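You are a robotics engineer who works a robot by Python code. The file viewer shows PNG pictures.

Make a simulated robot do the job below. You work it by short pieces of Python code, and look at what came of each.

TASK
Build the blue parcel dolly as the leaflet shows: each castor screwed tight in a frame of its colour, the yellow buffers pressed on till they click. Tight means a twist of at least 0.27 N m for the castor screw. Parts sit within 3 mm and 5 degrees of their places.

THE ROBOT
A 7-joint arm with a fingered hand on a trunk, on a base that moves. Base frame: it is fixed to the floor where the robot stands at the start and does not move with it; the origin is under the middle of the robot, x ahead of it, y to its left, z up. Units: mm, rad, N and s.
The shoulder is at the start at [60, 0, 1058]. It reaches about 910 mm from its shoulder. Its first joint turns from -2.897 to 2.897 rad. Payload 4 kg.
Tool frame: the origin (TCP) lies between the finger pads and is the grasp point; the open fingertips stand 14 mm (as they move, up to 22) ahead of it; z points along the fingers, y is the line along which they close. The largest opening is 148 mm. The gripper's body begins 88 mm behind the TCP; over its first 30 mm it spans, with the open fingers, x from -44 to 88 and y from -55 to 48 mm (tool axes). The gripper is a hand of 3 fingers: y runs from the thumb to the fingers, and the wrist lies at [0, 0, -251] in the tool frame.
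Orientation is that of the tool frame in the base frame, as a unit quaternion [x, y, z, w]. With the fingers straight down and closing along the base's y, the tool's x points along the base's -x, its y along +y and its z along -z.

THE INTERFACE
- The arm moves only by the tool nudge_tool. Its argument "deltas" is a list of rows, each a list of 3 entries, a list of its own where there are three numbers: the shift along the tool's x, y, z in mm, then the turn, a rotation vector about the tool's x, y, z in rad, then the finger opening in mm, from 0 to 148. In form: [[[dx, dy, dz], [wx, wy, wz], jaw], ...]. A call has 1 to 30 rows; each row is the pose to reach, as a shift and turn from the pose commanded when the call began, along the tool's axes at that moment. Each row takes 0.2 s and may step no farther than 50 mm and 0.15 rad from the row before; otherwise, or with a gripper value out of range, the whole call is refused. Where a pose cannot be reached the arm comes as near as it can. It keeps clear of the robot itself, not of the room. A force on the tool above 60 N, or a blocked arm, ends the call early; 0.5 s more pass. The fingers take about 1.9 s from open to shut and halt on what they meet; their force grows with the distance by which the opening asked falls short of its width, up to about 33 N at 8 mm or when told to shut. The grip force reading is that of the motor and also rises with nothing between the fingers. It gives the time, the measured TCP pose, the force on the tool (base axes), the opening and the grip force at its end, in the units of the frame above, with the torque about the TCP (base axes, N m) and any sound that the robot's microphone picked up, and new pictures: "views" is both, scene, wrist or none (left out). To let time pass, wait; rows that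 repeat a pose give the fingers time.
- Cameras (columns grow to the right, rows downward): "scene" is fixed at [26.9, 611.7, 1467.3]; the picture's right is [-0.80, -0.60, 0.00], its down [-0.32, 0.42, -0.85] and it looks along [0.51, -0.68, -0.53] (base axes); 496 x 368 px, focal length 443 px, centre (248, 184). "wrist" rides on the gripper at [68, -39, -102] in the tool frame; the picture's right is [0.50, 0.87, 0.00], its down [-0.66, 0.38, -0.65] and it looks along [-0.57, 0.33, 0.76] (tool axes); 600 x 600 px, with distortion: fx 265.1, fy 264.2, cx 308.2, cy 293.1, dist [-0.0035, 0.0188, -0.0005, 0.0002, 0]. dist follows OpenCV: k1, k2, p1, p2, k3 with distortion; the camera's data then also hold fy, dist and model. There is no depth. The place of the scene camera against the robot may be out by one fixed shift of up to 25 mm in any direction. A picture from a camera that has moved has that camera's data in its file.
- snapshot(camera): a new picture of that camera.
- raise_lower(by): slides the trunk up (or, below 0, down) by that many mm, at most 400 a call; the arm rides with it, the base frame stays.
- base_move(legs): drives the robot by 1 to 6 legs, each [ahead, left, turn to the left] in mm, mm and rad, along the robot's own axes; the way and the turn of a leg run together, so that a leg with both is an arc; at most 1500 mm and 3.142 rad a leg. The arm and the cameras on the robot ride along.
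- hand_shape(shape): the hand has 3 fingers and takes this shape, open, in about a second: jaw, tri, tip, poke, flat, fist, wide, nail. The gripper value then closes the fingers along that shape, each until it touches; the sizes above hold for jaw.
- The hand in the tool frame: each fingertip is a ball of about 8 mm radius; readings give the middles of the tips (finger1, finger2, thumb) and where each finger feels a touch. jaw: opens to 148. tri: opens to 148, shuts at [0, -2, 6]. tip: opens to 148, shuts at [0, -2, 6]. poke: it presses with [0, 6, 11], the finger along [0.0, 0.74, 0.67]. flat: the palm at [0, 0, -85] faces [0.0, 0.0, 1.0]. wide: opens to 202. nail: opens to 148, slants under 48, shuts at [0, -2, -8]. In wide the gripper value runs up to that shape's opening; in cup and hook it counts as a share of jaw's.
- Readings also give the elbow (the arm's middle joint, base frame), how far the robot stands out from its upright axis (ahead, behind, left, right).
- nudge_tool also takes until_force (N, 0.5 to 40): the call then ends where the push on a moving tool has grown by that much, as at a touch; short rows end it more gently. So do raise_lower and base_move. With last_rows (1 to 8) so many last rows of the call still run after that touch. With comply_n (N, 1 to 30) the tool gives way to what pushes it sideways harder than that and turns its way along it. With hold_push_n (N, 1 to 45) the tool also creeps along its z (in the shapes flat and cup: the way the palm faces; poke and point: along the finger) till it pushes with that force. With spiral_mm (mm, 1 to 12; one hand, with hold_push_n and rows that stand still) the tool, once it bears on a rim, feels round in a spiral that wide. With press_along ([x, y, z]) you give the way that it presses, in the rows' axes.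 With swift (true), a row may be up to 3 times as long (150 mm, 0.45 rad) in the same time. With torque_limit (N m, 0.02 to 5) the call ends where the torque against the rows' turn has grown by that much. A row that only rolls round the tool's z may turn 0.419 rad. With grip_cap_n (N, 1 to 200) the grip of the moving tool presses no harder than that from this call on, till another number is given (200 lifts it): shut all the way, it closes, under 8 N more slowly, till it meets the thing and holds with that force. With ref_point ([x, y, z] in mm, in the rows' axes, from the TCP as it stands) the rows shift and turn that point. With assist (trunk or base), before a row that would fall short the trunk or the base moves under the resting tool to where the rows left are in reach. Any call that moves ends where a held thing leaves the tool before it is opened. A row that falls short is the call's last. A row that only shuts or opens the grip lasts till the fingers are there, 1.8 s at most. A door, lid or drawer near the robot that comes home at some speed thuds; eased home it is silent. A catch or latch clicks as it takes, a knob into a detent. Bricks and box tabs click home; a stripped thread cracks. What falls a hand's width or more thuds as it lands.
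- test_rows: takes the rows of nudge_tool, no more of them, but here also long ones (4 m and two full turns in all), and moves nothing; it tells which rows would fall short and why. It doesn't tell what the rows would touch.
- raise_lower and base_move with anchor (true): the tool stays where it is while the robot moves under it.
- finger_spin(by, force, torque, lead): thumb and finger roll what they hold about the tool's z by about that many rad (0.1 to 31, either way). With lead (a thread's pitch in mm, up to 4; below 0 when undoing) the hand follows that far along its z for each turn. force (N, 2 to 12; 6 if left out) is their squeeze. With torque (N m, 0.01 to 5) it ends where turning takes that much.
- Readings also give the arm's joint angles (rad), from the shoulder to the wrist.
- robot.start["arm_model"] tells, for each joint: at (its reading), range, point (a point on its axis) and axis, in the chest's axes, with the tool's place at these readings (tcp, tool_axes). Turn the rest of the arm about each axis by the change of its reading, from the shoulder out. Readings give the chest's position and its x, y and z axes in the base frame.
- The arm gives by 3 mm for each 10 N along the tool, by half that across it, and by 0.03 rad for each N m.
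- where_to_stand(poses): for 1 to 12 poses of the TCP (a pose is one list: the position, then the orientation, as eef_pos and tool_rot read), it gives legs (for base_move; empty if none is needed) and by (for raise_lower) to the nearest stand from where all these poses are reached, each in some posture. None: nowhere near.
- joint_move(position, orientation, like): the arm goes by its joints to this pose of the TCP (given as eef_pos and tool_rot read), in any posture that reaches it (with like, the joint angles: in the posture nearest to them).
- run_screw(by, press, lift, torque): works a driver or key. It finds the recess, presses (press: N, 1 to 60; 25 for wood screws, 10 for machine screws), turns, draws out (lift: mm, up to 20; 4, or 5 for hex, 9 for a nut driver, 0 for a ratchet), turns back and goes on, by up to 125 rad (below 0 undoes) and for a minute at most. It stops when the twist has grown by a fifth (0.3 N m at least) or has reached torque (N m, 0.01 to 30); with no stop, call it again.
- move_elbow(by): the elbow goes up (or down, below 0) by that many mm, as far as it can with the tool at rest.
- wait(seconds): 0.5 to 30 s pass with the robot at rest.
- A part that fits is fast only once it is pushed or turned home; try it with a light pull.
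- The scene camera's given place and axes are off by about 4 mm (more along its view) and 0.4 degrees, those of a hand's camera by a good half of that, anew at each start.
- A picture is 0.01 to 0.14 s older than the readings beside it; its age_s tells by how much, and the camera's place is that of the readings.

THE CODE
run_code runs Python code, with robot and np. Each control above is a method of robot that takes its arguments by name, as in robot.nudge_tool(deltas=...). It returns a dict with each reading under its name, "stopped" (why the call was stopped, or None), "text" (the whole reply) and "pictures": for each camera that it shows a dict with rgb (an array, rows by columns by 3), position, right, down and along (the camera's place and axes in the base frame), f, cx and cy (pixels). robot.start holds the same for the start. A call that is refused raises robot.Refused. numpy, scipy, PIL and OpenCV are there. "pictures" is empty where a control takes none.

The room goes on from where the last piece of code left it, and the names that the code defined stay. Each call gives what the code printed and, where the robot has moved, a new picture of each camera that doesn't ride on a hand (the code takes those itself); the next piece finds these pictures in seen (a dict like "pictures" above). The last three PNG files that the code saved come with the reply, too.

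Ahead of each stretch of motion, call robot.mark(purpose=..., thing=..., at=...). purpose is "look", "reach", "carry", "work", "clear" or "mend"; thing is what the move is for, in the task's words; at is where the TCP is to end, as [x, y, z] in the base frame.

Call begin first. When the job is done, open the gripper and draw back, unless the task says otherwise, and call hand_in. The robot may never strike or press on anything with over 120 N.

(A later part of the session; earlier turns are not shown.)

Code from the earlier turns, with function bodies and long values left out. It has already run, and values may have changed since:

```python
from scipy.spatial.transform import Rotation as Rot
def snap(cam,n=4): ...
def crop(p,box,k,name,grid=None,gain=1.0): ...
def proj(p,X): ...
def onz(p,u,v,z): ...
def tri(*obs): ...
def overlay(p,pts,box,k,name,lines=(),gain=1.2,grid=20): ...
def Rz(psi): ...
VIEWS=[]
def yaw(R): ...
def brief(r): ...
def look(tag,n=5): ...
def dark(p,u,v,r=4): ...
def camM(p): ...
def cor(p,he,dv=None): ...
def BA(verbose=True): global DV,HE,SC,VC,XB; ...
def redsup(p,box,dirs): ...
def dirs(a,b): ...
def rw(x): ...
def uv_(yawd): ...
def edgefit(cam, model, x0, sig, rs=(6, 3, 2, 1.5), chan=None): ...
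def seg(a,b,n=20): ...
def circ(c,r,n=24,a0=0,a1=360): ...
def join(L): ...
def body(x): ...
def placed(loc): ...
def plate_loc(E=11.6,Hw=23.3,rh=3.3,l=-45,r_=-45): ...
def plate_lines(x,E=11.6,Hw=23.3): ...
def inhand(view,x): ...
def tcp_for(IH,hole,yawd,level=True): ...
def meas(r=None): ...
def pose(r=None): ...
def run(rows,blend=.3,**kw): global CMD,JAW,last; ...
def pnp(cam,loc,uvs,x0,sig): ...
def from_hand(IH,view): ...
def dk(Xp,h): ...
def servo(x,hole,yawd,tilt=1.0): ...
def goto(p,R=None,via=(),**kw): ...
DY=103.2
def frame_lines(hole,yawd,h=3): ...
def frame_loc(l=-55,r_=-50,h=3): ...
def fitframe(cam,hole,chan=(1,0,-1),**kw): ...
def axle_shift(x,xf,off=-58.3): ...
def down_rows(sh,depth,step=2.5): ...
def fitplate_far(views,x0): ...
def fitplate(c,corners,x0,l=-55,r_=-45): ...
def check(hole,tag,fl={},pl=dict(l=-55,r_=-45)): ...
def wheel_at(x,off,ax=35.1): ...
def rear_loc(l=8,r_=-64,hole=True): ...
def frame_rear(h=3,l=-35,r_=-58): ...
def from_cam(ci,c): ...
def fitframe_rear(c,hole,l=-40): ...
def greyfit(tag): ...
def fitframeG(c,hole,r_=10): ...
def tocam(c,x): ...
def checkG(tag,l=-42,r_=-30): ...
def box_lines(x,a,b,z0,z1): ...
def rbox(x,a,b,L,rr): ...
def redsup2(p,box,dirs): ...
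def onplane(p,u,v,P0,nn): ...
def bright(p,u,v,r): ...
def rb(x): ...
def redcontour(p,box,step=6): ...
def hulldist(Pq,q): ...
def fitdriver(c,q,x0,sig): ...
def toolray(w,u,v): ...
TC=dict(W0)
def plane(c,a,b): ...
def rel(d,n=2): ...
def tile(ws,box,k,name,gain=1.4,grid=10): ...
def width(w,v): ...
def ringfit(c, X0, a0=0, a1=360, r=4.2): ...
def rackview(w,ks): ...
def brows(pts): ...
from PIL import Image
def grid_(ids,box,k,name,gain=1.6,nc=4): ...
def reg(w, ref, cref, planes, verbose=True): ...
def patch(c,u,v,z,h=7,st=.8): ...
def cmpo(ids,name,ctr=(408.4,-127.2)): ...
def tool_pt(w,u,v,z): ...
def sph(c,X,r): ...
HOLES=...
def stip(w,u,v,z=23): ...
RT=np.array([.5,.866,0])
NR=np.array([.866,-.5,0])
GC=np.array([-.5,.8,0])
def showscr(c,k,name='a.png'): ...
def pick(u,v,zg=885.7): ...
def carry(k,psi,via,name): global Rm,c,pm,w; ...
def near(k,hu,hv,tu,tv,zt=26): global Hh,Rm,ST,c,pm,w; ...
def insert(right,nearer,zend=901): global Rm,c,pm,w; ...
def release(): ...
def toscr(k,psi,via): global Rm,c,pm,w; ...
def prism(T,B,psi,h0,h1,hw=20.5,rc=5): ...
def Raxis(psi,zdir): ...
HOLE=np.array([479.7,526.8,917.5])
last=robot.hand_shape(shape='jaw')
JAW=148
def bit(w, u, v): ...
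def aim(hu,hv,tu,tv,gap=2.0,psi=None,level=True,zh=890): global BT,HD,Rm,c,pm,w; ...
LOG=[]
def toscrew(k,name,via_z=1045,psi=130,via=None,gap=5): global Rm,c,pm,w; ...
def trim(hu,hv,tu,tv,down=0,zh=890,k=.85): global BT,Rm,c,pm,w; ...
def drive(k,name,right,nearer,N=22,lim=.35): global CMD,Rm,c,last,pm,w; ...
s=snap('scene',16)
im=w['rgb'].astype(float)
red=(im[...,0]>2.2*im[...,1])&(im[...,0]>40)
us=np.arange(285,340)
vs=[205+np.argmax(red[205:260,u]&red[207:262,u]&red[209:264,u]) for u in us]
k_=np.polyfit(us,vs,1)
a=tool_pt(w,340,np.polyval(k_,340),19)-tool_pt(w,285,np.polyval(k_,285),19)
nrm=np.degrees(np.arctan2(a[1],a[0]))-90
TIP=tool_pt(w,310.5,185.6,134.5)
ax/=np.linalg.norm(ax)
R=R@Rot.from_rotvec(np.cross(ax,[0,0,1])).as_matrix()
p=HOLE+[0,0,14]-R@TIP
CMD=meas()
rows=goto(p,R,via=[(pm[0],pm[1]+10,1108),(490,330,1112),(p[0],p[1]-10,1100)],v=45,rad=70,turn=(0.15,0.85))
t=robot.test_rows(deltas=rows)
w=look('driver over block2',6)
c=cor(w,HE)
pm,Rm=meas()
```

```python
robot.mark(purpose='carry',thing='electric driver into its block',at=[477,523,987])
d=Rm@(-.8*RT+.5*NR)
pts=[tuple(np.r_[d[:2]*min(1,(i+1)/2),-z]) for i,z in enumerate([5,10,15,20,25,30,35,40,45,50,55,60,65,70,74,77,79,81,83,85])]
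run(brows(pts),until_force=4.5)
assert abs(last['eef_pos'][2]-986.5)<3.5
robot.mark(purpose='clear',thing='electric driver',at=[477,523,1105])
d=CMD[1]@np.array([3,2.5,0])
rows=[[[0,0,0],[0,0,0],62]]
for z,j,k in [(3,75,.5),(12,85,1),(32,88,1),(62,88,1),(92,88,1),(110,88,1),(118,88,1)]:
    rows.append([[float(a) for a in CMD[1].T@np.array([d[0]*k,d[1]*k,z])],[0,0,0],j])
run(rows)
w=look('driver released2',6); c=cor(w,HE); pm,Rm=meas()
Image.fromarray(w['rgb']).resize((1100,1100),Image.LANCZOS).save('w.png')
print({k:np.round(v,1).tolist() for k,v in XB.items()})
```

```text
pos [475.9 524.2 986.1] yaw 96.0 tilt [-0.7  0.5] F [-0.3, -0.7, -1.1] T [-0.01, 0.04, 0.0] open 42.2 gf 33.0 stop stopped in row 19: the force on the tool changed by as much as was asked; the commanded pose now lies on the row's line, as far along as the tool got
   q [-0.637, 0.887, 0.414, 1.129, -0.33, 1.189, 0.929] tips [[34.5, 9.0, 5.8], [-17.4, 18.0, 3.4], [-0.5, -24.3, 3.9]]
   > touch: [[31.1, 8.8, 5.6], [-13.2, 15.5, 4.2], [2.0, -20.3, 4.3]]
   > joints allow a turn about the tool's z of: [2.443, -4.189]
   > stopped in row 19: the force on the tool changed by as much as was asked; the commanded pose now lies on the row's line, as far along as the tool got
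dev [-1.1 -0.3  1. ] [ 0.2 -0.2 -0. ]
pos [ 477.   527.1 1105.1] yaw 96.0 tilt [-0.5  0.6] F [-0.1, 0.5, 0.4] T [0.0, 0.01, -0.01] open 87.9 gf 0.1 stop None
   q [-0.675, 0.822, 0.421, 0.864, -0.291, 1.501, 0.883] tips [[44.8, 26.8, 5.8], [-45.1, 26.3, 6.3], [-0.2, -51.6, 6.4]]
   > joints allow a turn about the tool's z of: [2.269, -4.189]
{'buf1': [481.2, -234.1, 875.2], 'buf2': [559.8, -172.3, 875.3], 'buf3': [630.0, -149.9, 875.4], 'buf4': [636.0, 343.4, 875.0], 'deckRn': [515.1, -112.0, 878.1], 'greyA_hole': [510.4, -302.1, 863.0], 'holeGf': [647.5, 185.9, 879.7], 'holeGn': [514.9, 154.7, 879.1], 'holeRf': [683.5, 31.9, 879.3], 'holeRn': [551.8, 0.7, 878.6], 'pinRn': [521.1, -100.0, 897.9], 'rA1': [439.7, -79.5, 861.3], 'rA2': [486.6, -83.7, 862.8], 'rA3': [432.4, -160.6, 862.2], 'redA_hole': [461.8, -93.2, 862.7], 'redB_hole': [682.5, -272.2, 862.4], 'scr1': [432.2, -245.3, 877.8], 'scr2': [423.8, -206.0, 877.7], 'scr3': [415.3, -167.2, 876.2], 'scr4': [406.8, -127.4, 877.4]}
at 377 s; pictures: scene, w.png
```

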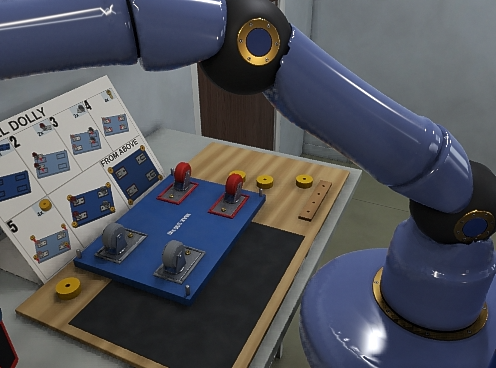

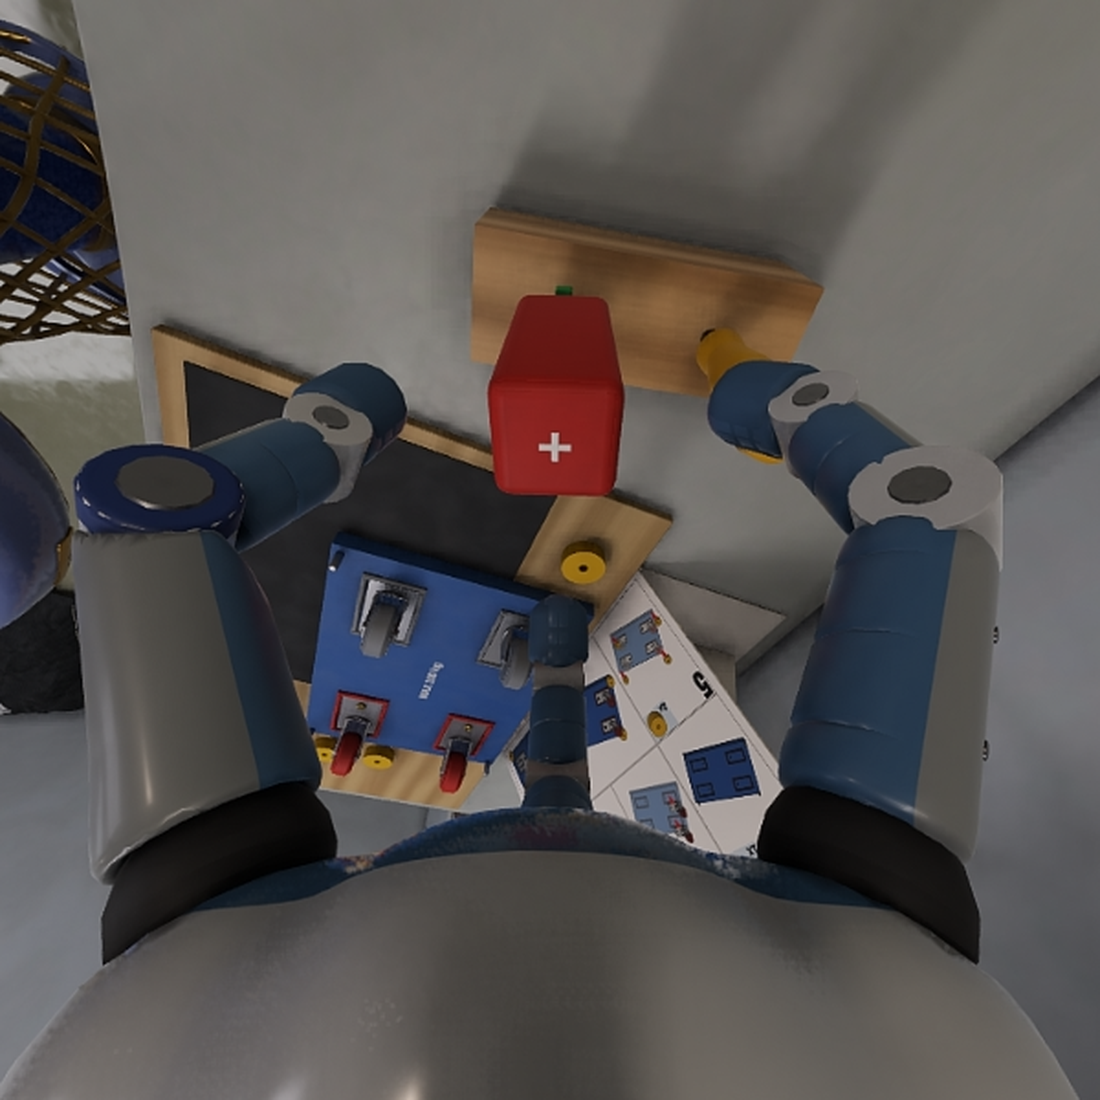

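```python
S0=VC['S0']; s=snap('scene',16); SC=dict(S0); SC['rgb']=s['rgb']
def V_(tag): return [v for v in VIEWS if v['tag']==tag][-1]
wGf=V_('Gf hover'); wGn=V_('Gn hover'); wRf=V_('Rf hover'); wRn=V_('Rn hover')
def yel(p,u,v,r):
    im=p['rgb'].astype(float); x0,y0=int(u-r),int(v-r); a=im[max(y0,0):y0+2*r+1,max(x0,0):x0+2*r+1]; m=((a[...,0]-a[...,2])>.55*a[...,0])&(a[...,1]>.55*a[...,0])
    yy,xx=np.nonzero(m); return (max(x0,0)+xx.mean(),max(y0,0)+yy.mean())
P1,e=tri((SC,*yel(SC,45.2,204.7,7)),(c,*yel(w,358.4,395,10))); print(P1,e)
P2,e=tri((SC,*yel(SC,130,201.7,5)),(cor(wGf,HE),*yel(wGf,93,256,17)),(cor(wRf,HE),*yel(wRf,491,286,14))); print(P2,e)
P3,e=tri((SC,*yel(SC,110,170,5)),(cor(wRf,HE),*yel(wRf,487,369,15))); print(P3,e)
P4,e=tri((SC,*yel(SC,159.7,176.7,5)),(cor(wRf,HE),*yel(wRf,277,344,9))); print(P4,e)
PP=np.array([P1,P2,P3,P4]); cc=PP.mean(0); nL=np.linalg.svd(PP-cc)[2][2]; nL*=np.sign(nL[2]); print('normal',nL,(PP-cc)@nL)
crop(SC,(55,150,320,305),5,'s.png',20,1.3)
for k,uv in [('Rn',(260.6,188.9)),('Rf',(172,168.3)),('Gf',(77.6,250.3)),('Gn',(187.2,285.7))]:
    X=onz(SC,*uv,897.9); print(k,X,'to leaflet',(X-cc)@nL)
```

```text
[771.  280.4 962.1] [0.4, 0.4]
[714.3 116.4 911.9] [10.1, 13.9, 8.3]
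[772.8 117.4 947.3] [15.3, 15.3]
[783.4 -26.8 870.7] [0.3, 0.3]
normal [-0.2 -0.3  0.9] [-11.1   0.9  21.4 -11.2]
Rn [ 520.7 -100.3  897.9] to leaflet 90.60616782473494
Rf [755.4 -45.  897.9] to leaflet 25.381204055231606
Gf [676.7 287.5 897.9] to leaflet -53.26919086935884
Gn [442.9 230.  897.9] to leaflet 12.404328589953963
at 377 s; pictures: s.png
```

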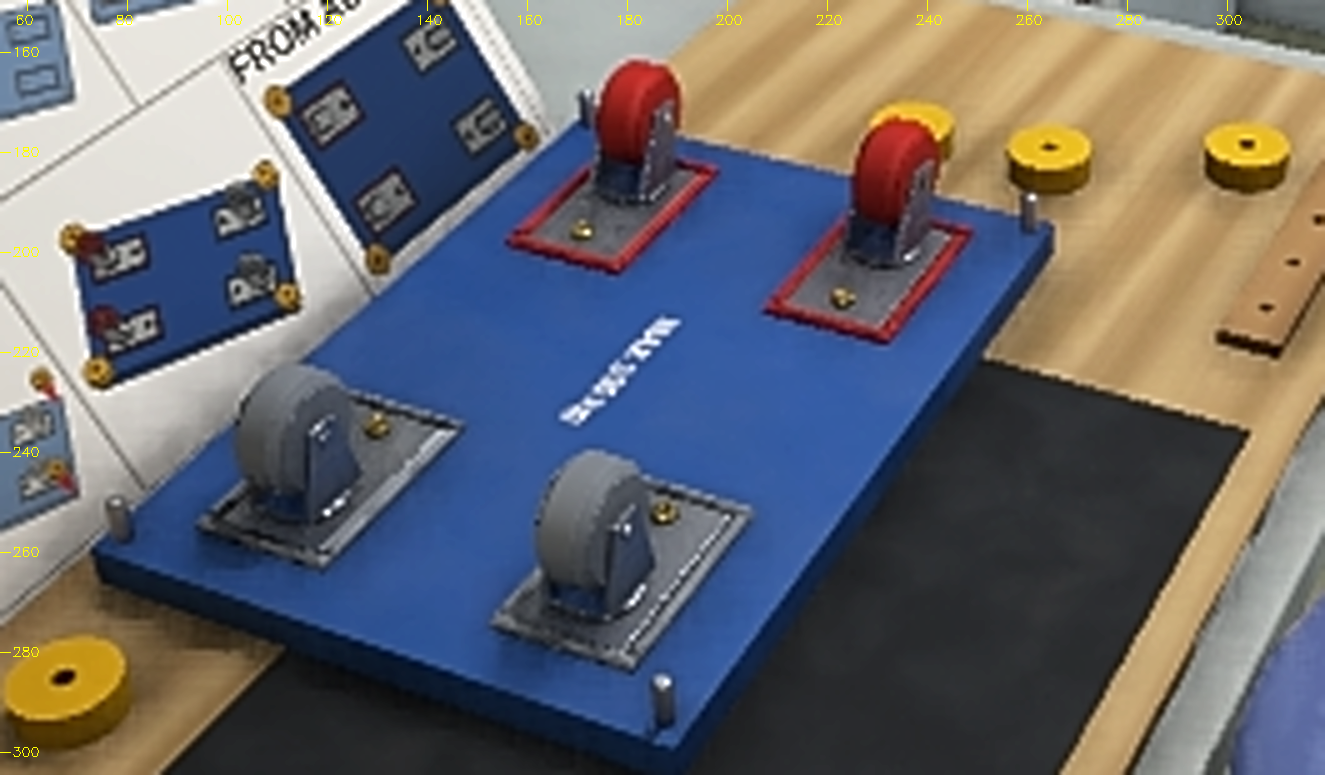

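```python
P2,e=tri((SC,*yel(SC,130,201.7,5)),(cor(wGf,HE),*yel(wGf,93,256,17))); print(P2,e)
P3,e=tri((SC,*yel(SC,111.6,208.8,5)),(cor(wRf,HE),*yel(wRf,491,286,14))); print(P3,e)
P5,e=tri((SC,*yel(SC,107.4,184.4,5)),(cor(wRf,HE),*yel(wRf,487,369,15))); print(P5,e)
PP=np.array([P1,P2,P3,P4,P5]); cc=PP.mean(0); nL=np.linalg.svd(PP-cc)[2][2]; nL*=np.sign(nL[2]); print('normal',nL.round(3).tolist(),(PP-cc)@nL)
PINS={}
for k,uv in [('Rn',(260.6,189.3)),('Rf',(172,168.5)),('Gf',(77.6,250.3)),('Gn',(187.2,285.9))]:
    X=onz(SC,*uv,897.9); PINS[k]=X; print(k,X,'to leaflet',(X-cc)@nL)
for k,uv in [('buf1',(304,178.3)),('buf2',(264.3,178.8)),('buf4',(67.3,285))]: print(k,onz(SC,*dark(SC,*uv,3),875.3))
# symmetric check of the pins from the four screw holes
H=np.array([HOLES[k][:2] for k in ('Rn','Rf','Gf','Gn')]); C0=H.mean(0); e1=uv_(DY) if False else np.array([np.cos(np.radians(103.3)),np.sin(np.radians(103.3))]); e2=np.array([e1[1],-e1[0]])
for k in PINS: print(k,(PINS[k][:2]-C0)@e1,(PINS[k][:2]-C0)@e2)
print(C0)
# finger joint places from the picture at opening 88
for uv in [(167/1.8333,483/1.8333),(328/1.8333,417/1.8333)]: print([tool_pt(w,*uv,z).round(0).tolist() for z in (-40,-30,-20,-10,0)])
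```

```text
[760.6  92.  869. ] [0.2, 0.2]
[754.6 145.  881.1] [0.2, 0.2]
[783.3 125.7 924.3] [0.2, 0.2]
normal [-0.868, -0.174, 0.465] [ 0.4 -0.9  0.7  0.7 -0.8]
Rn [519.7 -98.9 897.9] to leaflet 254.85117863797538
Rf [754.7 -44.3 897.9] to leaflet 41.306377622107085
Gf [676.7 287.5 897.9] to leaflet 51.23883095715794
Gn [442.5 230.3 897.9] to leaflet 264.467925755125
buf1 [ 481.1 -234.2  875.3]
buf2 [ 559.8 -172.6  875.3]
buf4 [635.8 343.6 875.3]
Rn -168.82708702024573 -121.26239596952509
Rf -169.78605561787322 120.03166758368681
Gf 171.07121118684233 120.41318505598674
Gn 169.30568101758732 -120.61686831916637
[598.8  93.3]
[[3.0, -70.0, -40.0], [-7.0, -75.0, -30.0], [-18.0, -80.0, -20.0], [-29.0, -85.0, -10.0], [-40.0, -90.0, 0.0]]
[[27.0, -51.0, -40.0], [20.0, -53.0, -30.0], [13.0, -55.0, -20.0], [6.0, -57.0, -10.0], [-1.0, -59.0, 0.0]]
at 377 s; pictures: none, as the robot has not moved
```

```python
for k,(a,b) in {'Rn':(-1,-1),'Rf':(-1,1),'Gf':(1,1),'Gn':(1,-1)}.items(): PINS[k]=np.r_[C0+a*169.8*e1+b*120.6*e2,897.9]
print(PINS)
BUF={'buf1':np.array([481.1,-234.2,875.3]),'buf2':np.array([559.8,-172.5,875.3]),'buf3':np.array([630,-149.9,875.3]),'buf4':np.array([635.9,343.5,875.3])}
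def tobuf(k,psi,via,v=44):
    global w,c,pm,Rm
    R=Rz(psi); p=np.r_[BUF[k][:2],908]-R@GC
    robot.mark(purpose='reach',thing='yellow buffer',at=[p[0],p[1],879])
    rows=goto(p,R,via=via+[(p[0],p[1],945)],v=v,rad=50,jaw=58,turn=(.2,.85),jawspan=(.1,.7))
    t=robot.test_rows(deltas=rows); print(len(rows),t['text']); assert t['text'].startswith('every')
    run(rows)
    w=look('over '+k,6); c=cor(w,HE); pm,Rm=meas()
    overlay(c,[],(240,180,370,310),7,'a.png',lines=[circ(BUF[k],21,60,0,360)[0],circ(BUF[k]-[0,0,15],21,60,0,360)[0],circ(BUF[k],4,30,0,360)[0]],gain=1.3,grid=10)
    Image.fromarray(w['rgb']).save('w.png')
tobuf('buf4',95,[(550,430,1105)])
```

```text
{'Rn': array([520.5, -99.7, 897.9]), 'Rf': array([755.3, -44.2, 897.9]), 'Gf': array([677.2, 286.3, 897.9]), 'Gn': array([442.4, 230.8, 897.9])}
11 every row is in reach
fingertips at the last pose, as now bent (base frame): [[657.0, 391.0, 903.0], [665.0, 301.0, 903.0], [583.0, 339.0, 903.0]]
dev [ 0.4 -1.3  1.6] [ 0.3 -0.2 -0.1]
pos [635.5 342.6 909.6] yaw 94.9 tilt [0.2 0.3] F [0.1, 0.2, -0.3] T [-0.01, 0.02, -0.02] open 59.4 gf 0.0 stop None
   q [-0.281, 1.037, 0.347, 1.066, -0.337, 1.084, 0.532] tips [[31.5, 18.3, 6.1], [-31.9, 19.1, 5.5], [-0.5, -36.8, 5.6]]
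   > joints allow a turn about the tool's z of: [2.967, -3.84]
at 379 s; pictures: scene, a.png, w.png
```

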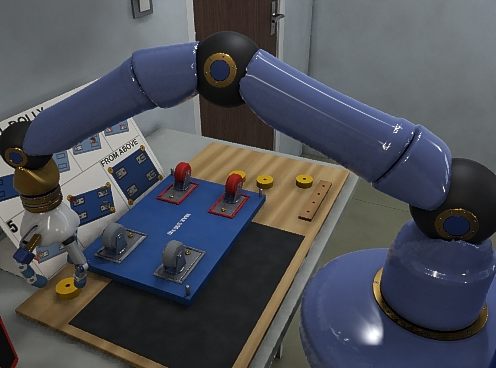

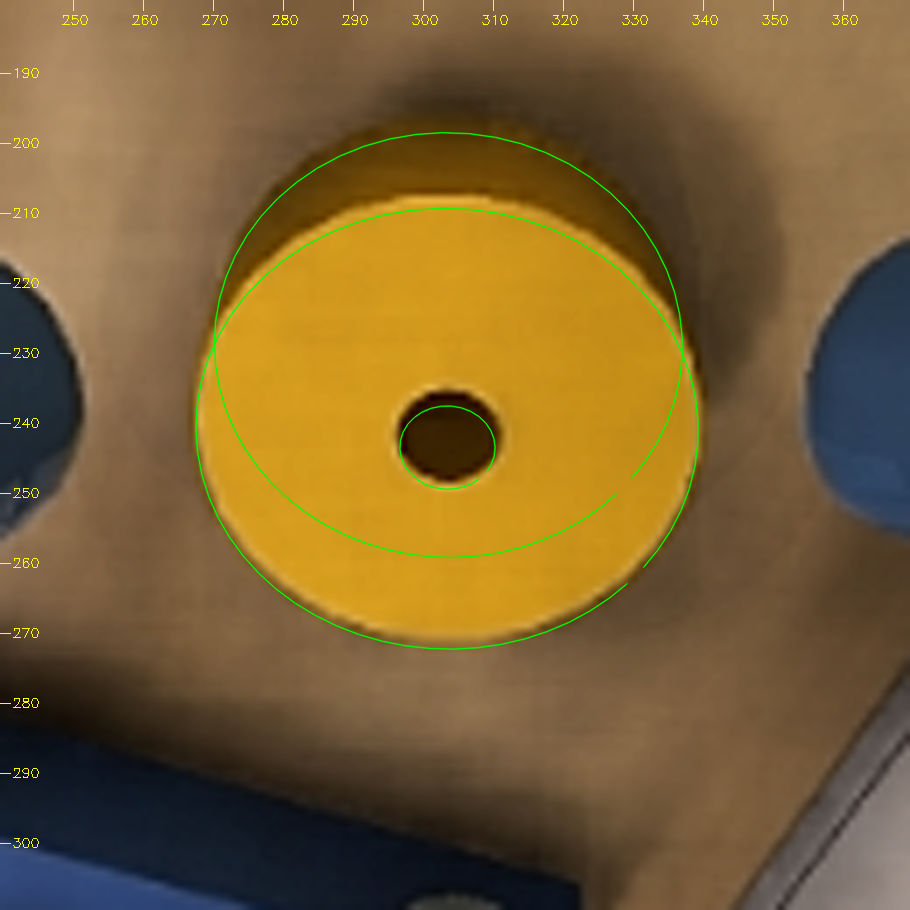

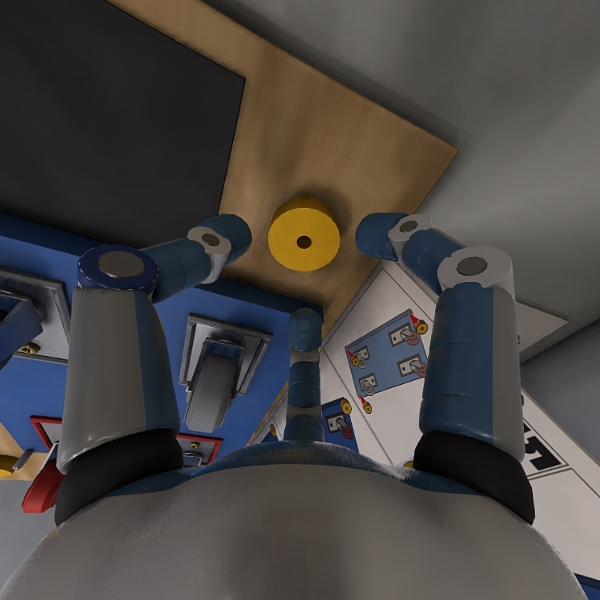

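```python
def buffit(c,X0,fitz=False):
    def m(x):
        X=np.array([x[0],x[1],x[2]]); a=circ(X,20.8,60,0,360); b=circ(X,4.3,24,0,360); return np.vstack([a[0],b[0]]),np.vstack([a[1],b[1]])
    return edgefit(c,m,X0,[5,5,3 if fitz else .05],rs=(4,2.5,1.5))
def grabbuf(k,psi=None,zg=878.6):
    global w,c,pm,Rm
    X,e=buffit(c,BUF[k]); print('buffer',X,e,buffit(c,BUF[k],True))
    R=Rz(psi or yaw(Rm)); p=np.r_[X[:2],zg+2.5]-R@GC
    dp=Rm.T@(p-pm); dr=Rot.from_matrix(Rm.T@R).as_rotvec(); n=max(4,int(np.ceil(np.linalg.norm(dr)/.11))+1)
    rows=[[[float(x) for x in dp*np.array([min(1,(i+1)/2),min(1,(i+1)/2),((i+1)/n)**1.0])],[float(x) for x in dr*min(1,(i+1)/(n-1))],56] for i in range(n)]
    run(rows)
    pm,Rm=meas(); dz=min(4,max(1,pm[2]-zg))
    run(brows([(0,0,-dz/2),(0,0,-dz)]),until_force=2.5)
    w=look('at '+k,4); c=cor(w,HE); print(buffit(c,X,True))
    run([[[0,0,0],[0,0,0],0]]*2,grip_cap_n=25)
    w=look('held '+k,6); c=cor(w,HE); pm,Rm=meas()
    crop(w,(245,205,365,325),7,'a.png',10,1.4)
grabbuf('buf4',113)
```

```text
buffer [635.3 344.5 875.3] (0.25, 84, 84) (array([635. , 345.1, 876.6]), (0.12, 84, 84))
dev [-1.   0.4  0.5] [-0.   0.1  0.1]
pos [633.  345.9 880.5] yaw 113.2 tilt [-0.3 -0.2] F [0.1, 0.4, 0.2] T [-0.02, 0.0, 0.01] open 55.5 gf 0.1 stop None
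   q [-0.267, 1.096, 0.391, 1.063, -0.401, 1.056, 0.257] tips [[30.3, 17.9, 4.8], [-30.4, 17.8, 6.1], [-0.4, -36.8, 6.2]]
   > joints allow a turn about the tool's z of: [3.316, -3.491]
dev [-1.   0.6  0.2] [-0.   0.1 -0.1]
pos [632.7 346.2 878.4] yaw 113.0 tilt [-0.3 -0.2] F [0.2, -1.1, 1.1] T [0.0, 0.03, -0.02] open 55.4 gf 0.1 stop None
   q [-0.269, 1.1, 0.389, 1.063, -0.401, 1.052, 0.258] tips [[30.3, 17.9, 4.8], [-30.4, 17.8, 6.1], [-0.4, -36.8, 6.2]]
   > joints allow a turn about the tool's z of: [3.316, -3.491]
(array([633. , 343.9, 876.5]), (0.12, 84, 84))
dev [-0.7  0.4  0.1] [ 0.  -0.1 -0.1]
pos [632.7 346.2 878.4] yaw 113.0 tilt [-0.1 -0.2] F [-0.4, -0.8, 0.0] T [0.02, 0.01, -0.01] open 36.0 gf 17.9 stop None
   q [-0.269, 1.1, 0.389, 1.063, -0.401, 1.052, 0.258] tips [[21.9, 12.5, 5.2], [-21.7, 13.2, 6.4], [-0.1, -24.7, 4.7]]
   > mean force: [-0.02, -0.03, 0.08]
   > touch: [[17.0, 10.4, 5.9], [-17.6, 10.3, 5.8], [0.6, -20.3, 5.2]]
   > joints allow a turn about the tool's z of: [3.316, -3.491]
at 382 s; pictures: scene, a.png
```

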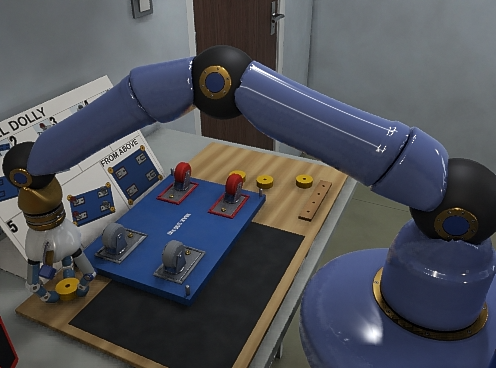

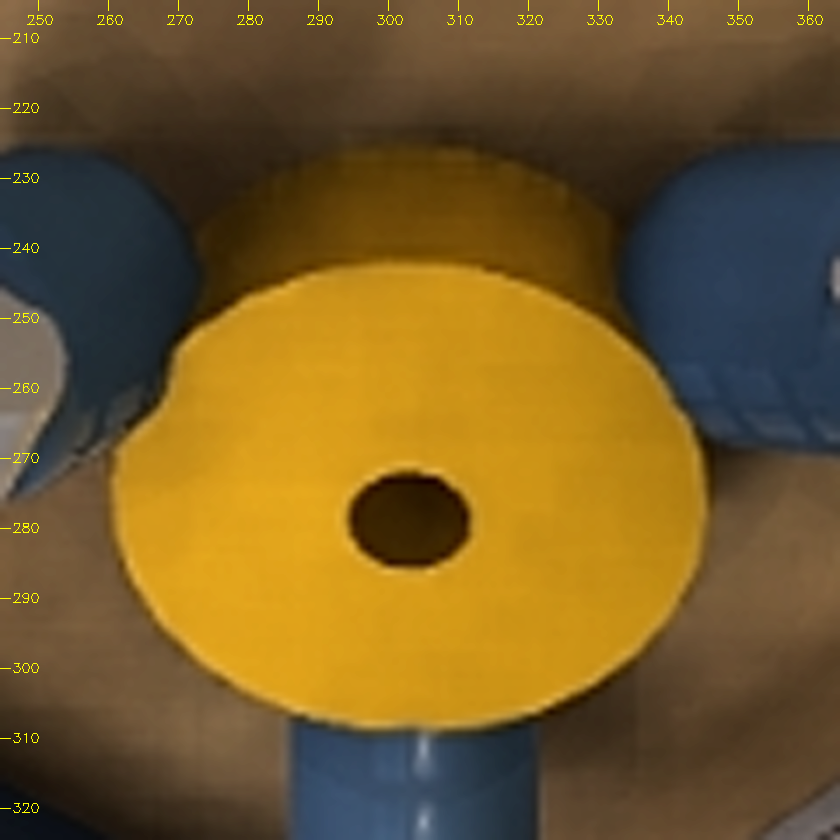

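```python
def pinlines(P,r=4,h=18.4):
    return [circ(P,r,24,0,360)[0],circ(P-[0,0,h],r,24,0,360)[0]]
def corner(k,m=8.5,z=879.5):
    a,b={'Rn':(-1,-1),'Rf':(-1,1),'Gf':(1,1),'Gn':(1,-1)}[k]; Cc=PINS[k][:2]+m*(a*e1+b*e2)
    return [np.array([np.r_[Cc-a*e1*t,z] for t in np.linspace(0,120,13)]),np.array([np.r_[Cc-b*e2*t,z] for t in np.linspace(0,120,13)])]
Image.fromarray(w['rgb']).resize((900,900),Image.LANCZOS).save('w.png')
ims=[]
for v in [w,V_('at buf4'),V_('driver released'),V_('Gn eased'),V_('Gf eased'),V_('Gf drv hover')]:
    cv_=cor(v,HE); q=proj(cv_,PINS['Gf'])[0]; print(v['tag'],q)
    x0,y0=int(np.clip(q[0]-35,0,530)),int(np.clip(q[1]-40,0,530))
    overlay(cv_,[],(x0,y0,x0+70,y0+70),6,'/tmp/o.jpg',lines=pinlines(PINS['Gf'])+corner('Gf'),gain=1.7,grid=20); ims.append(np.array(Image.open('/tmp/o.jpg')))
Image.fromarray(np.vstack([np.hstack(ims[:3]),np.hstack(ims[3:])])).save('a.png')
```

```text
held buf4 [271.9 392.1]
at buf4 [272.  391.9]
driver released [250.4 337.9]
Gn eased [471.9 294.4]
Gf eased [437.6 188.2]
Gf drv hover [434.2 186. ]
at 382 s; pictures: w.png, a.png
```

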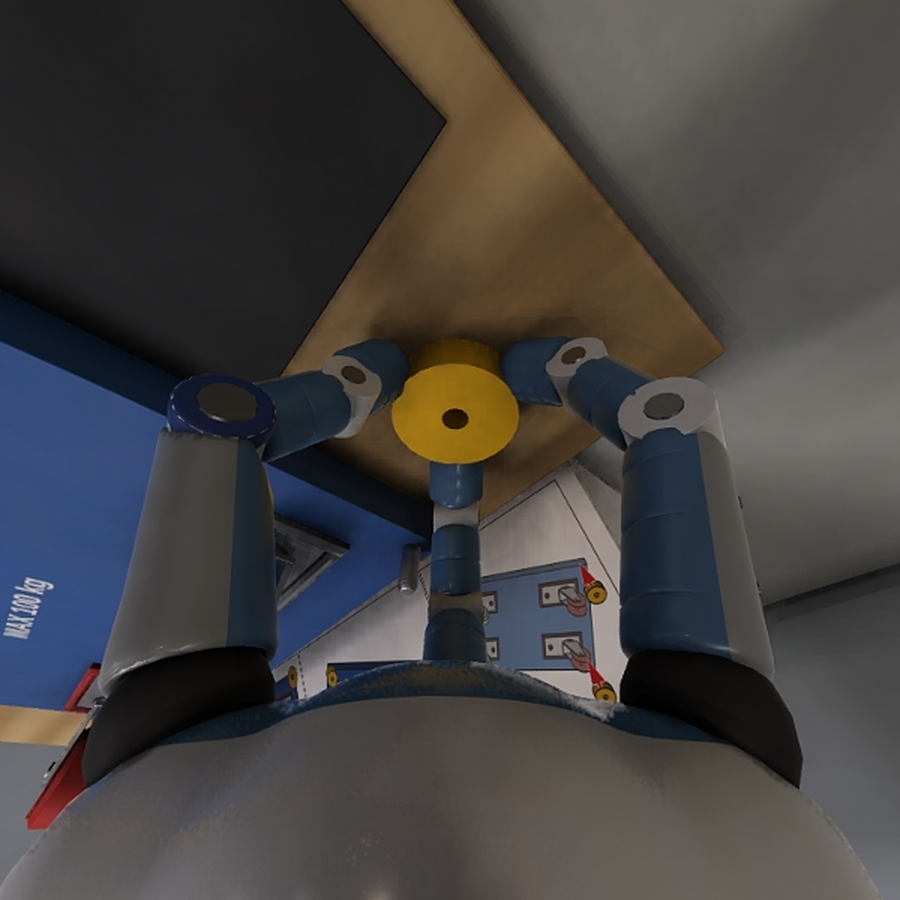

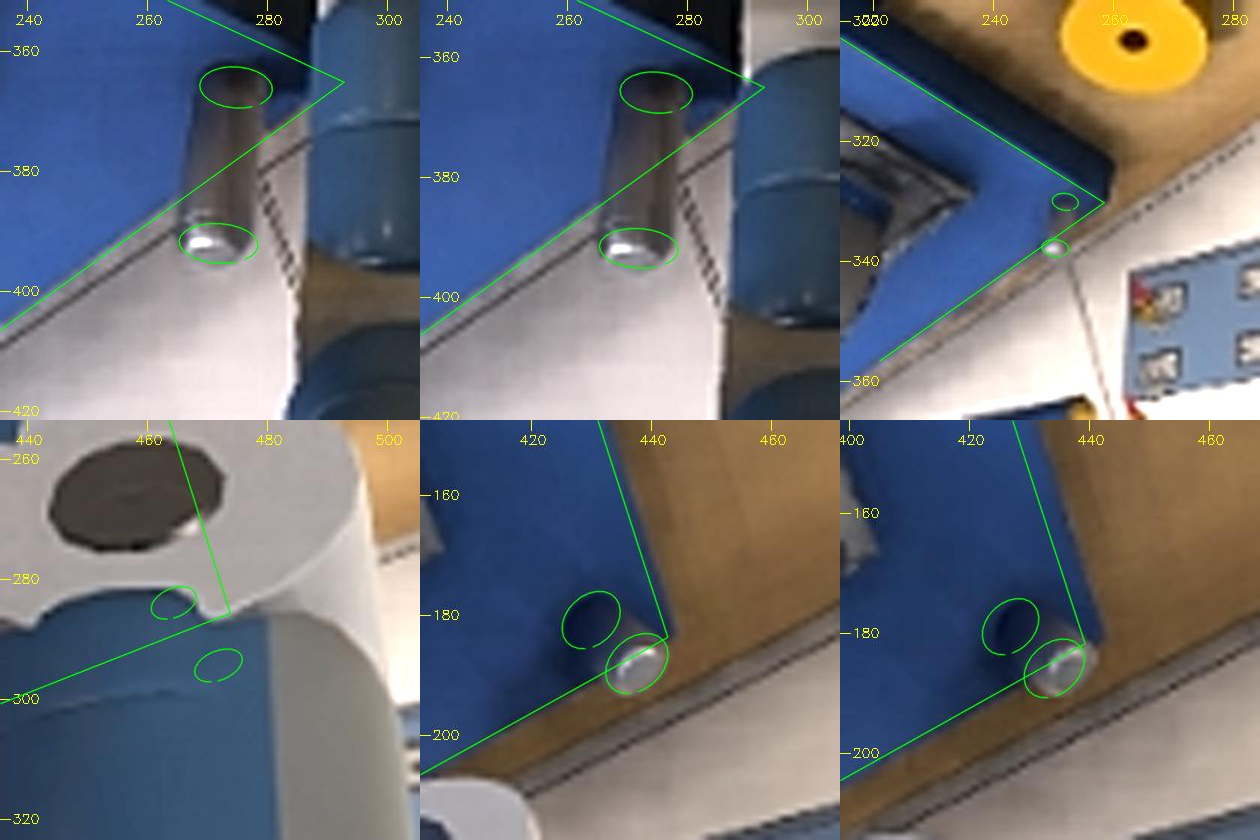

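```python
def inhand(w):
    c=cor(w,HE); p,R=pose(w['r']); X0=p+R@np.array([0,0,2.5])
    def m(x):
        X=np.array(x); a=circ(X,4.3,24,0,360); P_,T_=circ(X,21,72,0,360); th=np.degrees(np.arctan2(*((P_-X)@R)[:,[1,0]].T))%360
        ok=np.min([abs((th-f+180)%360-180) for f in (30,270)],0)>22; return np.vstack([a[0],P_[ok]]),np.vstack([a[1],T_[ok]])
    X,e=edgefit(c,m,X0,[5,5,3],rs=(5,2.5,1.5)); return R.T@(X-p),e
def topin(k,psi,via,name,v=36):
    global w,c,pm,Rm,BI
    BI,e=inhand(w); print('in hand',BI,e); pm,Rm=meas()
    R=Rz(psi); p=PINS[k]+[0,0,5.5]-R@(BI+[0,0,15.3])
    robot.mark(purpose='carry',thing='yellow buffer to the '+name,at=p.tolist())
    rows=goto(p,R,via=via+[(p[0],p[1],via[-1][2])],v=v,rad=22,turn=(.25,.85),nmin=7)
    t=robot.test_rows(deltas=rows); print(len(rows),t['text']); assert t['text'].startswith('every')
    run(rows)
    w=look('buffer over '+k,8); c=cor(w,HE); pm,Rm=meas(); BI,e=inhand(w); print('in hand',BI,e)
    overlay(c,[],(150,60,470,400),3,'a.png',lines=pinlines(PINS[k])+corner(k,8.8),gain=1.6,grid=20)
topin('Gf',95,[(pm[0],pm[1],936)],'far grey corner pin',v=22)
```

```text
in hand [-1.6 -0.9  2.5] (0.12, 78, 78)
9 every row is in reach
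fingertips at the last pose, as now bent (base frame): [[690.0, 311.0, 917.0], [694.0, 267.0, 916.0], [654.0, 285.0, 917.0]]
dev [1.6 0.4 0.4] [-0.5 -0.   0.1]
pos [679.5 288.4 921.6] yaw 95.1 tilt [ 0.  -0.5] F [0.3, -0.5, -0.4] T [0.0, 0.03, 0.0] open 36.0 gf 17.6 stop None
   q [-0.206, 1.098, 0.328, 0.901, -0.321, 1.187, 0.394] tips [[21.9, 12.5, 5.2], [-21.7, 13.2, 6.4], [-0.1, -24.7, 4.7]]
   > touch: [[16.7, 9.5, 5.8], [-17.8, 10.5, 6.3], [-0.4, -19.5, 4.9]]
   > joints allow a turn about the tool's z of: [2.967, -3.665]
in hand [-0.5 -0.1  3.8] (0.11, 77, 78)
at 385 s; pictures: scene, a.png
```

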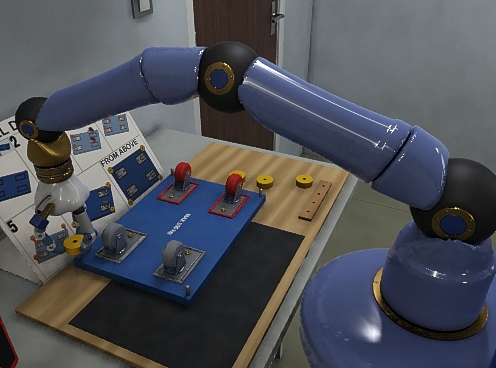

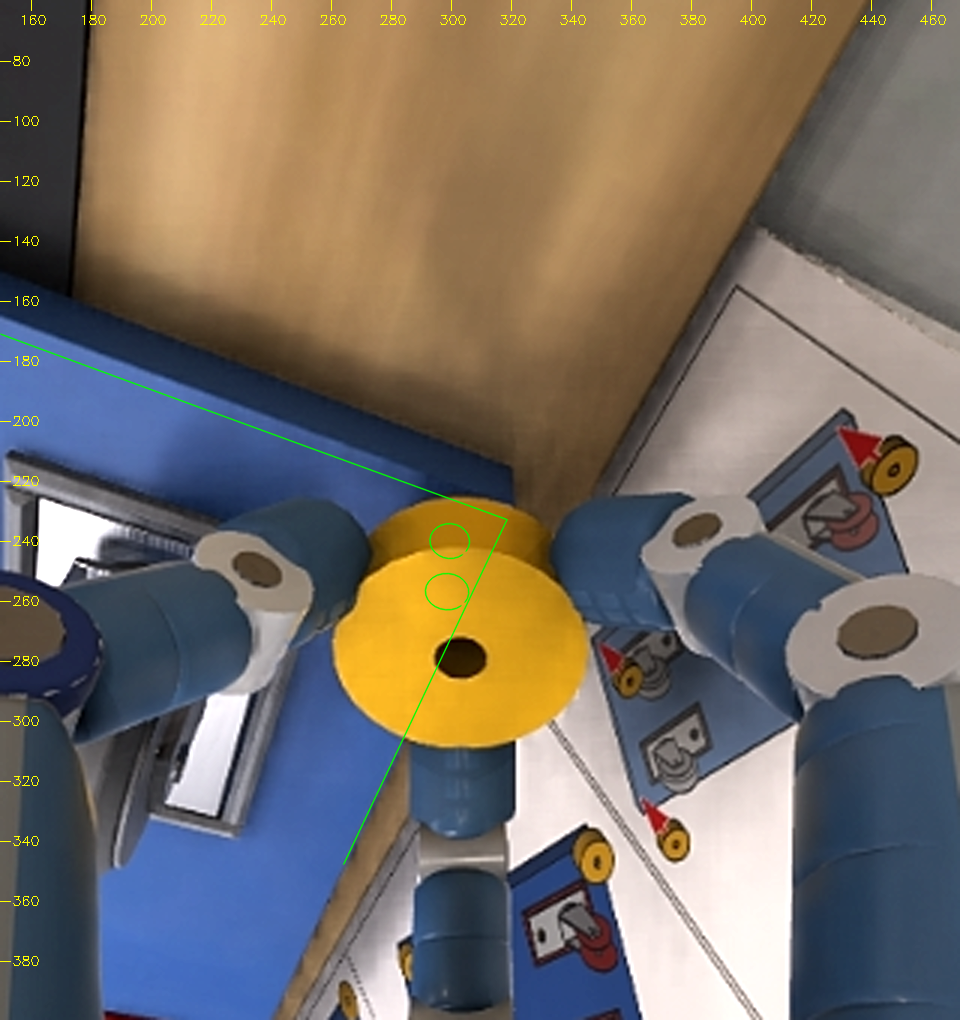

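```python
def campose(c):
    R=camM(c)@camM(TC).T; return np.array(c['position'])-R@np.array(TC['position']),R
def inhand(w):
    c=cor(w,HE); p,R=campose(c); X0=p+R@np.array([0,0,2.5])
    def m(x):
        X=np.array(x); a=circ(X,4.3,24,0,360); P_,T_=circ(X,21,72,0,360); th=np.degrees(np.arctan2(*((P_-X)@R)[:,[1,0]].T))%360
        ok=np.min([abs((th-f+180)%360-180) for f in (30,270)],0)>22; return np.vstack([a[0],P_[ok]]),np.vstack([a[1],T_[ok]])
    X,e=edgefit(c,m,X0,[5,5,3],rs=(5,2.5,1.5)); return R.T@(X-p),e
SG={'Rn':(-1,-1),'Rf':(-1,1),'Gf':(1,1),'Gn':(1,-1)}
def pinfit(c,k,r1,r2,m=8.8,rs=(7,3,1.5)):
    # r1: ranges along the long edge, r2: along the end edge (mm from the corner)
    a,b=SG[k]
    def mod(x):
        Cc=x[:2]+m*(a*e1+b*e2); P_=[];T_=[]
        for rr,e in ((r1,-a*e1),(r2,-b*e2)):
            for lo,hi in rr:
                for t in np.arange(lo,hi,1.5): P_.append(np.r_[Cc+e*t,879.5]); T_.append(np.r_[e,0])
        return np.array(P_),np.array(T_)
    x,e=edgefit(c,mod,PINS[k][:2],[6,6],rs=rs); return np.r_[x,897.9],e,mod(x)[0]
for tag in ['Gf eased','Gf drv hover']:
    cv_=cor(V_(tag),HE); X,e,_=pinfit(cv_,'Gf',[(14,40)],[(3,50)],rs=(4,2,1.5))
    Pt,e2_=edgefit(cv_,lambda x:circ(np.r_[x,897],4,24,-30,150),X[:2],[3,3],rs=(2,1.5)); print(tag,X,e,Pt,e2_)
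print(inhand(V_('held buf4')),inhand(w),campose(c)[0],pm)
X,e,pts=pinfit(c,'Gf',[(62,150)],[(22,95)]); print(X,e)
pc,Rc=campose(c); BI,_=inhand(w); print('shift needed',X-(pc+Rc@(BI+[0,0,15.3])))
overlay(c,pts[::3],(150,120,400,420),3,'a.png',lines=pinlines(X),gain=1.6,grid=20)
```

```text
Gf eased [677.3 287.2 897.9] (0.04, 48, 50) [677.8 286.3] (0.07, 16, 24)
Gf drv hover [677.4 288.8 897.9] (0.12, 50, 50) [677.8 288. ] (0.18, 22, 24)
(array([-1. , -0.2,  2.4]), (0.12, 80, 80)) (array([-1. , -0.2,  2.4]), (0.11, 77, 78)) [679.6 288.9 920.2] [679.5 288.4 921.6]
[676.9 289.4 897.9] (0.12, 104, 108)
shift needed [-2.5  1.6 -4.6]
at 385 s; pictures: a.png
```

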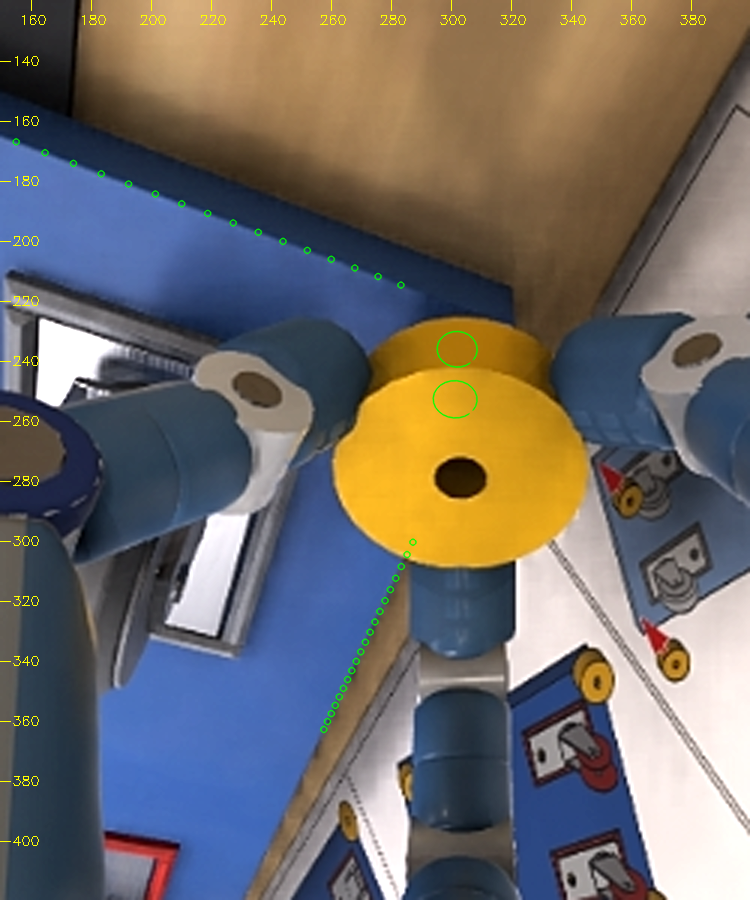

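```python
def onpin(k,d,name,uf=6):
    global w,c,pm,Rm
    robot.mark(purpose='carry',thing='yellow buffer onto the '+name,at=[pm[0]+d[0],pm[1]+d[1],897.5])
    zs=[1,2.5,4.5,6.5,8.5,11,14,17,20,22,24,26]
    run(brows([(d[0]*min(1,.75*(i+1)),d[1]*min(1,.75*(i+1)),-z) for i,z in enumerate(zs)]),until_force=uf)
    w=look('buffer on '+k,6); c=cor(w,HE); pm,Rm=meas(); print(inhand(w),campose(c)[0])
    crop(w,(245,195,365,325),7,'a.png',10,1.4)
onpin('Gf',(-2.3,1.1),'far grey corner pin')
```

```text
dev [ 0.2 -1.9  1.6] [-0.3 -0.1  0.1]
pos [676.3 287.3 896.9] yaw 95.1 tilt [ 0.1 -0.4] F [-1.2, -1.4, 3.9] T [-0.02, 0.02, -0.02] open 36.3 gf 25.0 stop None
   q [-0.209, 1.124, 0.319, 0.925, -0.325, 1.136, 0.401] tips [[20.7, 13.6, 5.1], [-21.8, 12.7, 6.0], [-0.1, -24.7, 4.7]]
   > touch: [[16.6, 9.9, 5.4], [-17.7, 11.2, 5.4], [-0.3, -19.8, 4.5]]
   > joints allow a turn about the tool's z of: [2.967, -3.665]
   > heard: snap
(array([-0.9, -0. ,  1.5]), (0.12, 78, 78)) [677.1 288.  896.2]
at 387 s; pictures: scene, a.png
```

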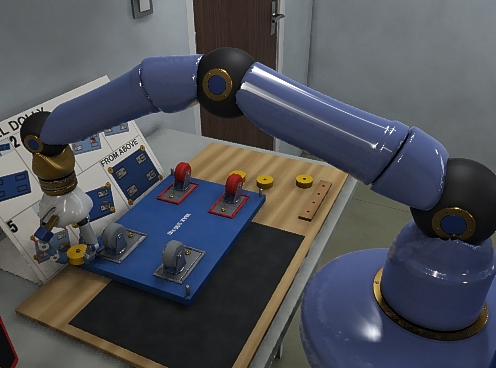

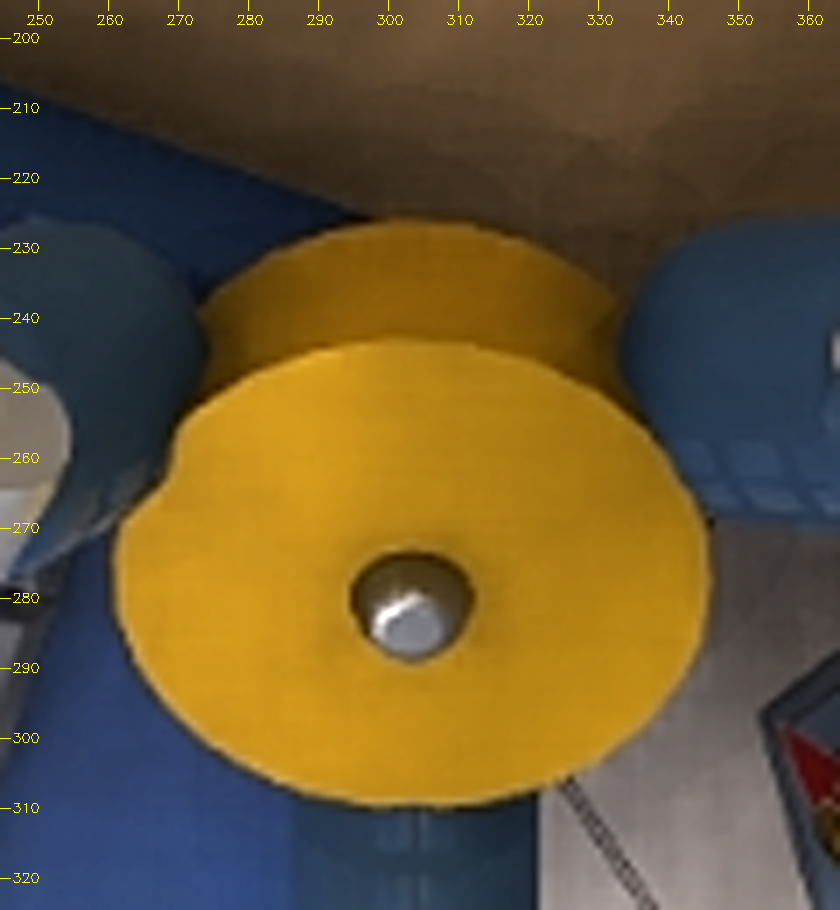

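```python
def pull(k,name,up):
    global w,c,pm,Rm,CMD
    robot.mark(purpose='work',thing='yellow buffer on the '+name+' (light pull)',at=[pm[0],pm[1],pm[2]+1])
    w0=w; run(brows([(0,0,up*.5),(0,0,up),(0,0,up)]))
    w=look('pull '+k,5); c=cor(w,HE); pm,Rm=meas(); print(inhand(w),campose(c)[0])
    tile([w0,w],(280,255,330,305),10,'a.png',1.4)
pull('Gf','far grey corner pin',3.4)
```

```text
dev [-0.1 -1.3 -2.1] [-0.3  0.   0.1]
pos [676.1 287.3 897.1] yaw 95.1 tilt [ 0.  -0.5] F [1.7, -2.3, -2.6] T [-0.02, 0.0, 0.04] open 36.5 gf 25.2 stop None
   q [-0.209, 1.119, 0.319, 0.93, -0.325, 1.134, 0.403] tips [[20.7, 13.6, 5.1], [-21.8, 12.7, 6.0], [0.3, -23.8, 5.1]]
   > touch: [[17.4, 9.3, 4.6], [-18.4, 11.4, 4.6], [-0.2, -19.6, 5.4]]
   > joints allow a turn about the tool's z of: [2.967, -3.665]
(array([-0.8,  0.2,  1.7]), (0.13, 78, 78)) [676.9 288.  896.4]
at 388 s; pictures: scene, a.png
```

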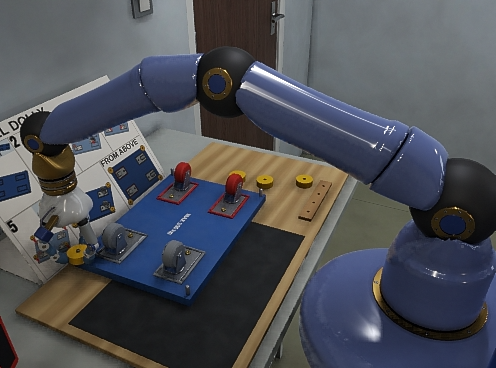

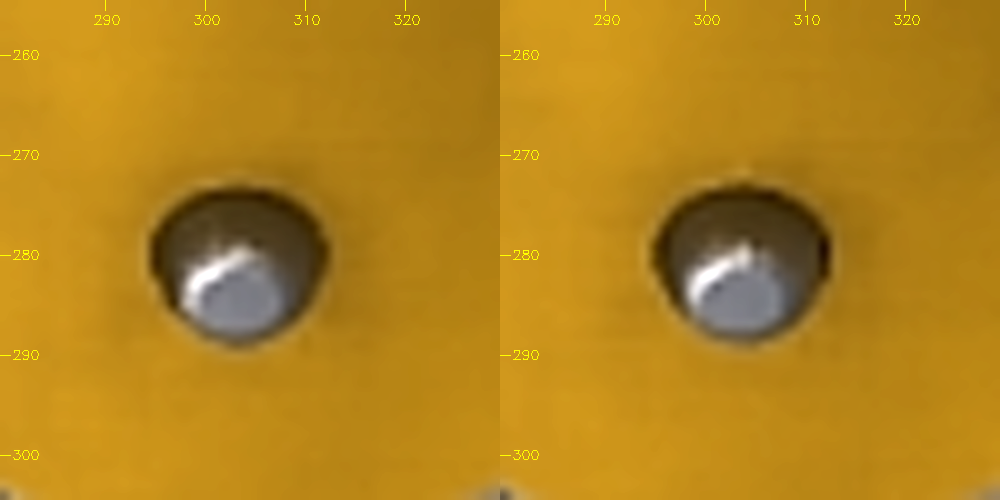

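```python
def letgo(p_end,via_z=935,**kw):
    global CMD,JAW
    pm,Rm=meas(); robot.mark(purpose='clear',thing='yellow buffer',at=list(map(float,p_end)))
    rows=brows([(0,0,-1.5),(0,0,-1),(0,0,6),(0,0,20)])
    for r,j in zip(rows,[46,52,52,52]): r[2]=j
    d0=np.array([0,0,20.]); d1=np.array(p_end)-CMD[0]
    n=int(np.ceil(np.linalg.norm(d1-d0)/24))
    ex=brows([tuple(d0+(d1-d0)*np.array([t*t,t*t,1-(1-t)**1.5])) for t in np.arange(1,n+1)/n])
    for r in ex: r[2]=52
    run(rows+ex)
letgo((660,280,975))
w=look('Gf buffer free',5); crop(w,(240,130,380,270),5,'b.png',10,1.4)
robot.mark(purpose='reach',thing='yellow buffer (base along the table, to reach the far red corner)',at=[683,170,975])
last=robot.base_move(legs=[[23,-110,0]]); CMD=meas(); brief(last); print(last['robot x, y, heading'])
```

```text
dev [1.2 0.3 1.7] [ 0.3 -0.1  0. ]
pos [661.2 280.3 976.7] yaw 95.1 tilt [0.2 0. ] F [0.0, -0.2, 1.3] T [0.02, 0.03, -0.02] open 52.4 gf 0.2 stop None
   q [-0.152, 0.955, 0.391, 1.031, -0.337, 1.21, 0.419] tips [[29.4, 16.8, 5.9], [-29.0, 17.9, 6.5], [-0.2, -33.0, 5.0]]
   > joints allow a turn about the tool's z of: [2.967, -3.665]
pos [683.5 168.8 975.1] yaw 95.1 tilt [ 0.1 -0.1] F [-0.2, 0.3, 0.4] T [0.03, 0.02, 0.01] open 52.4 gf 0.1 stop None
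   q [-0.154, 0.956, 0.391, 1.028, -0.337, 1.213, 0.417] tips [[29.4, 16.8, 5.9], [-29.0, 17.9, 6.5], [-0.2, -33.0, 5.0]]
[52.2, -33.0, -0.003]
at 392 s; pictures: scene, b.png
```

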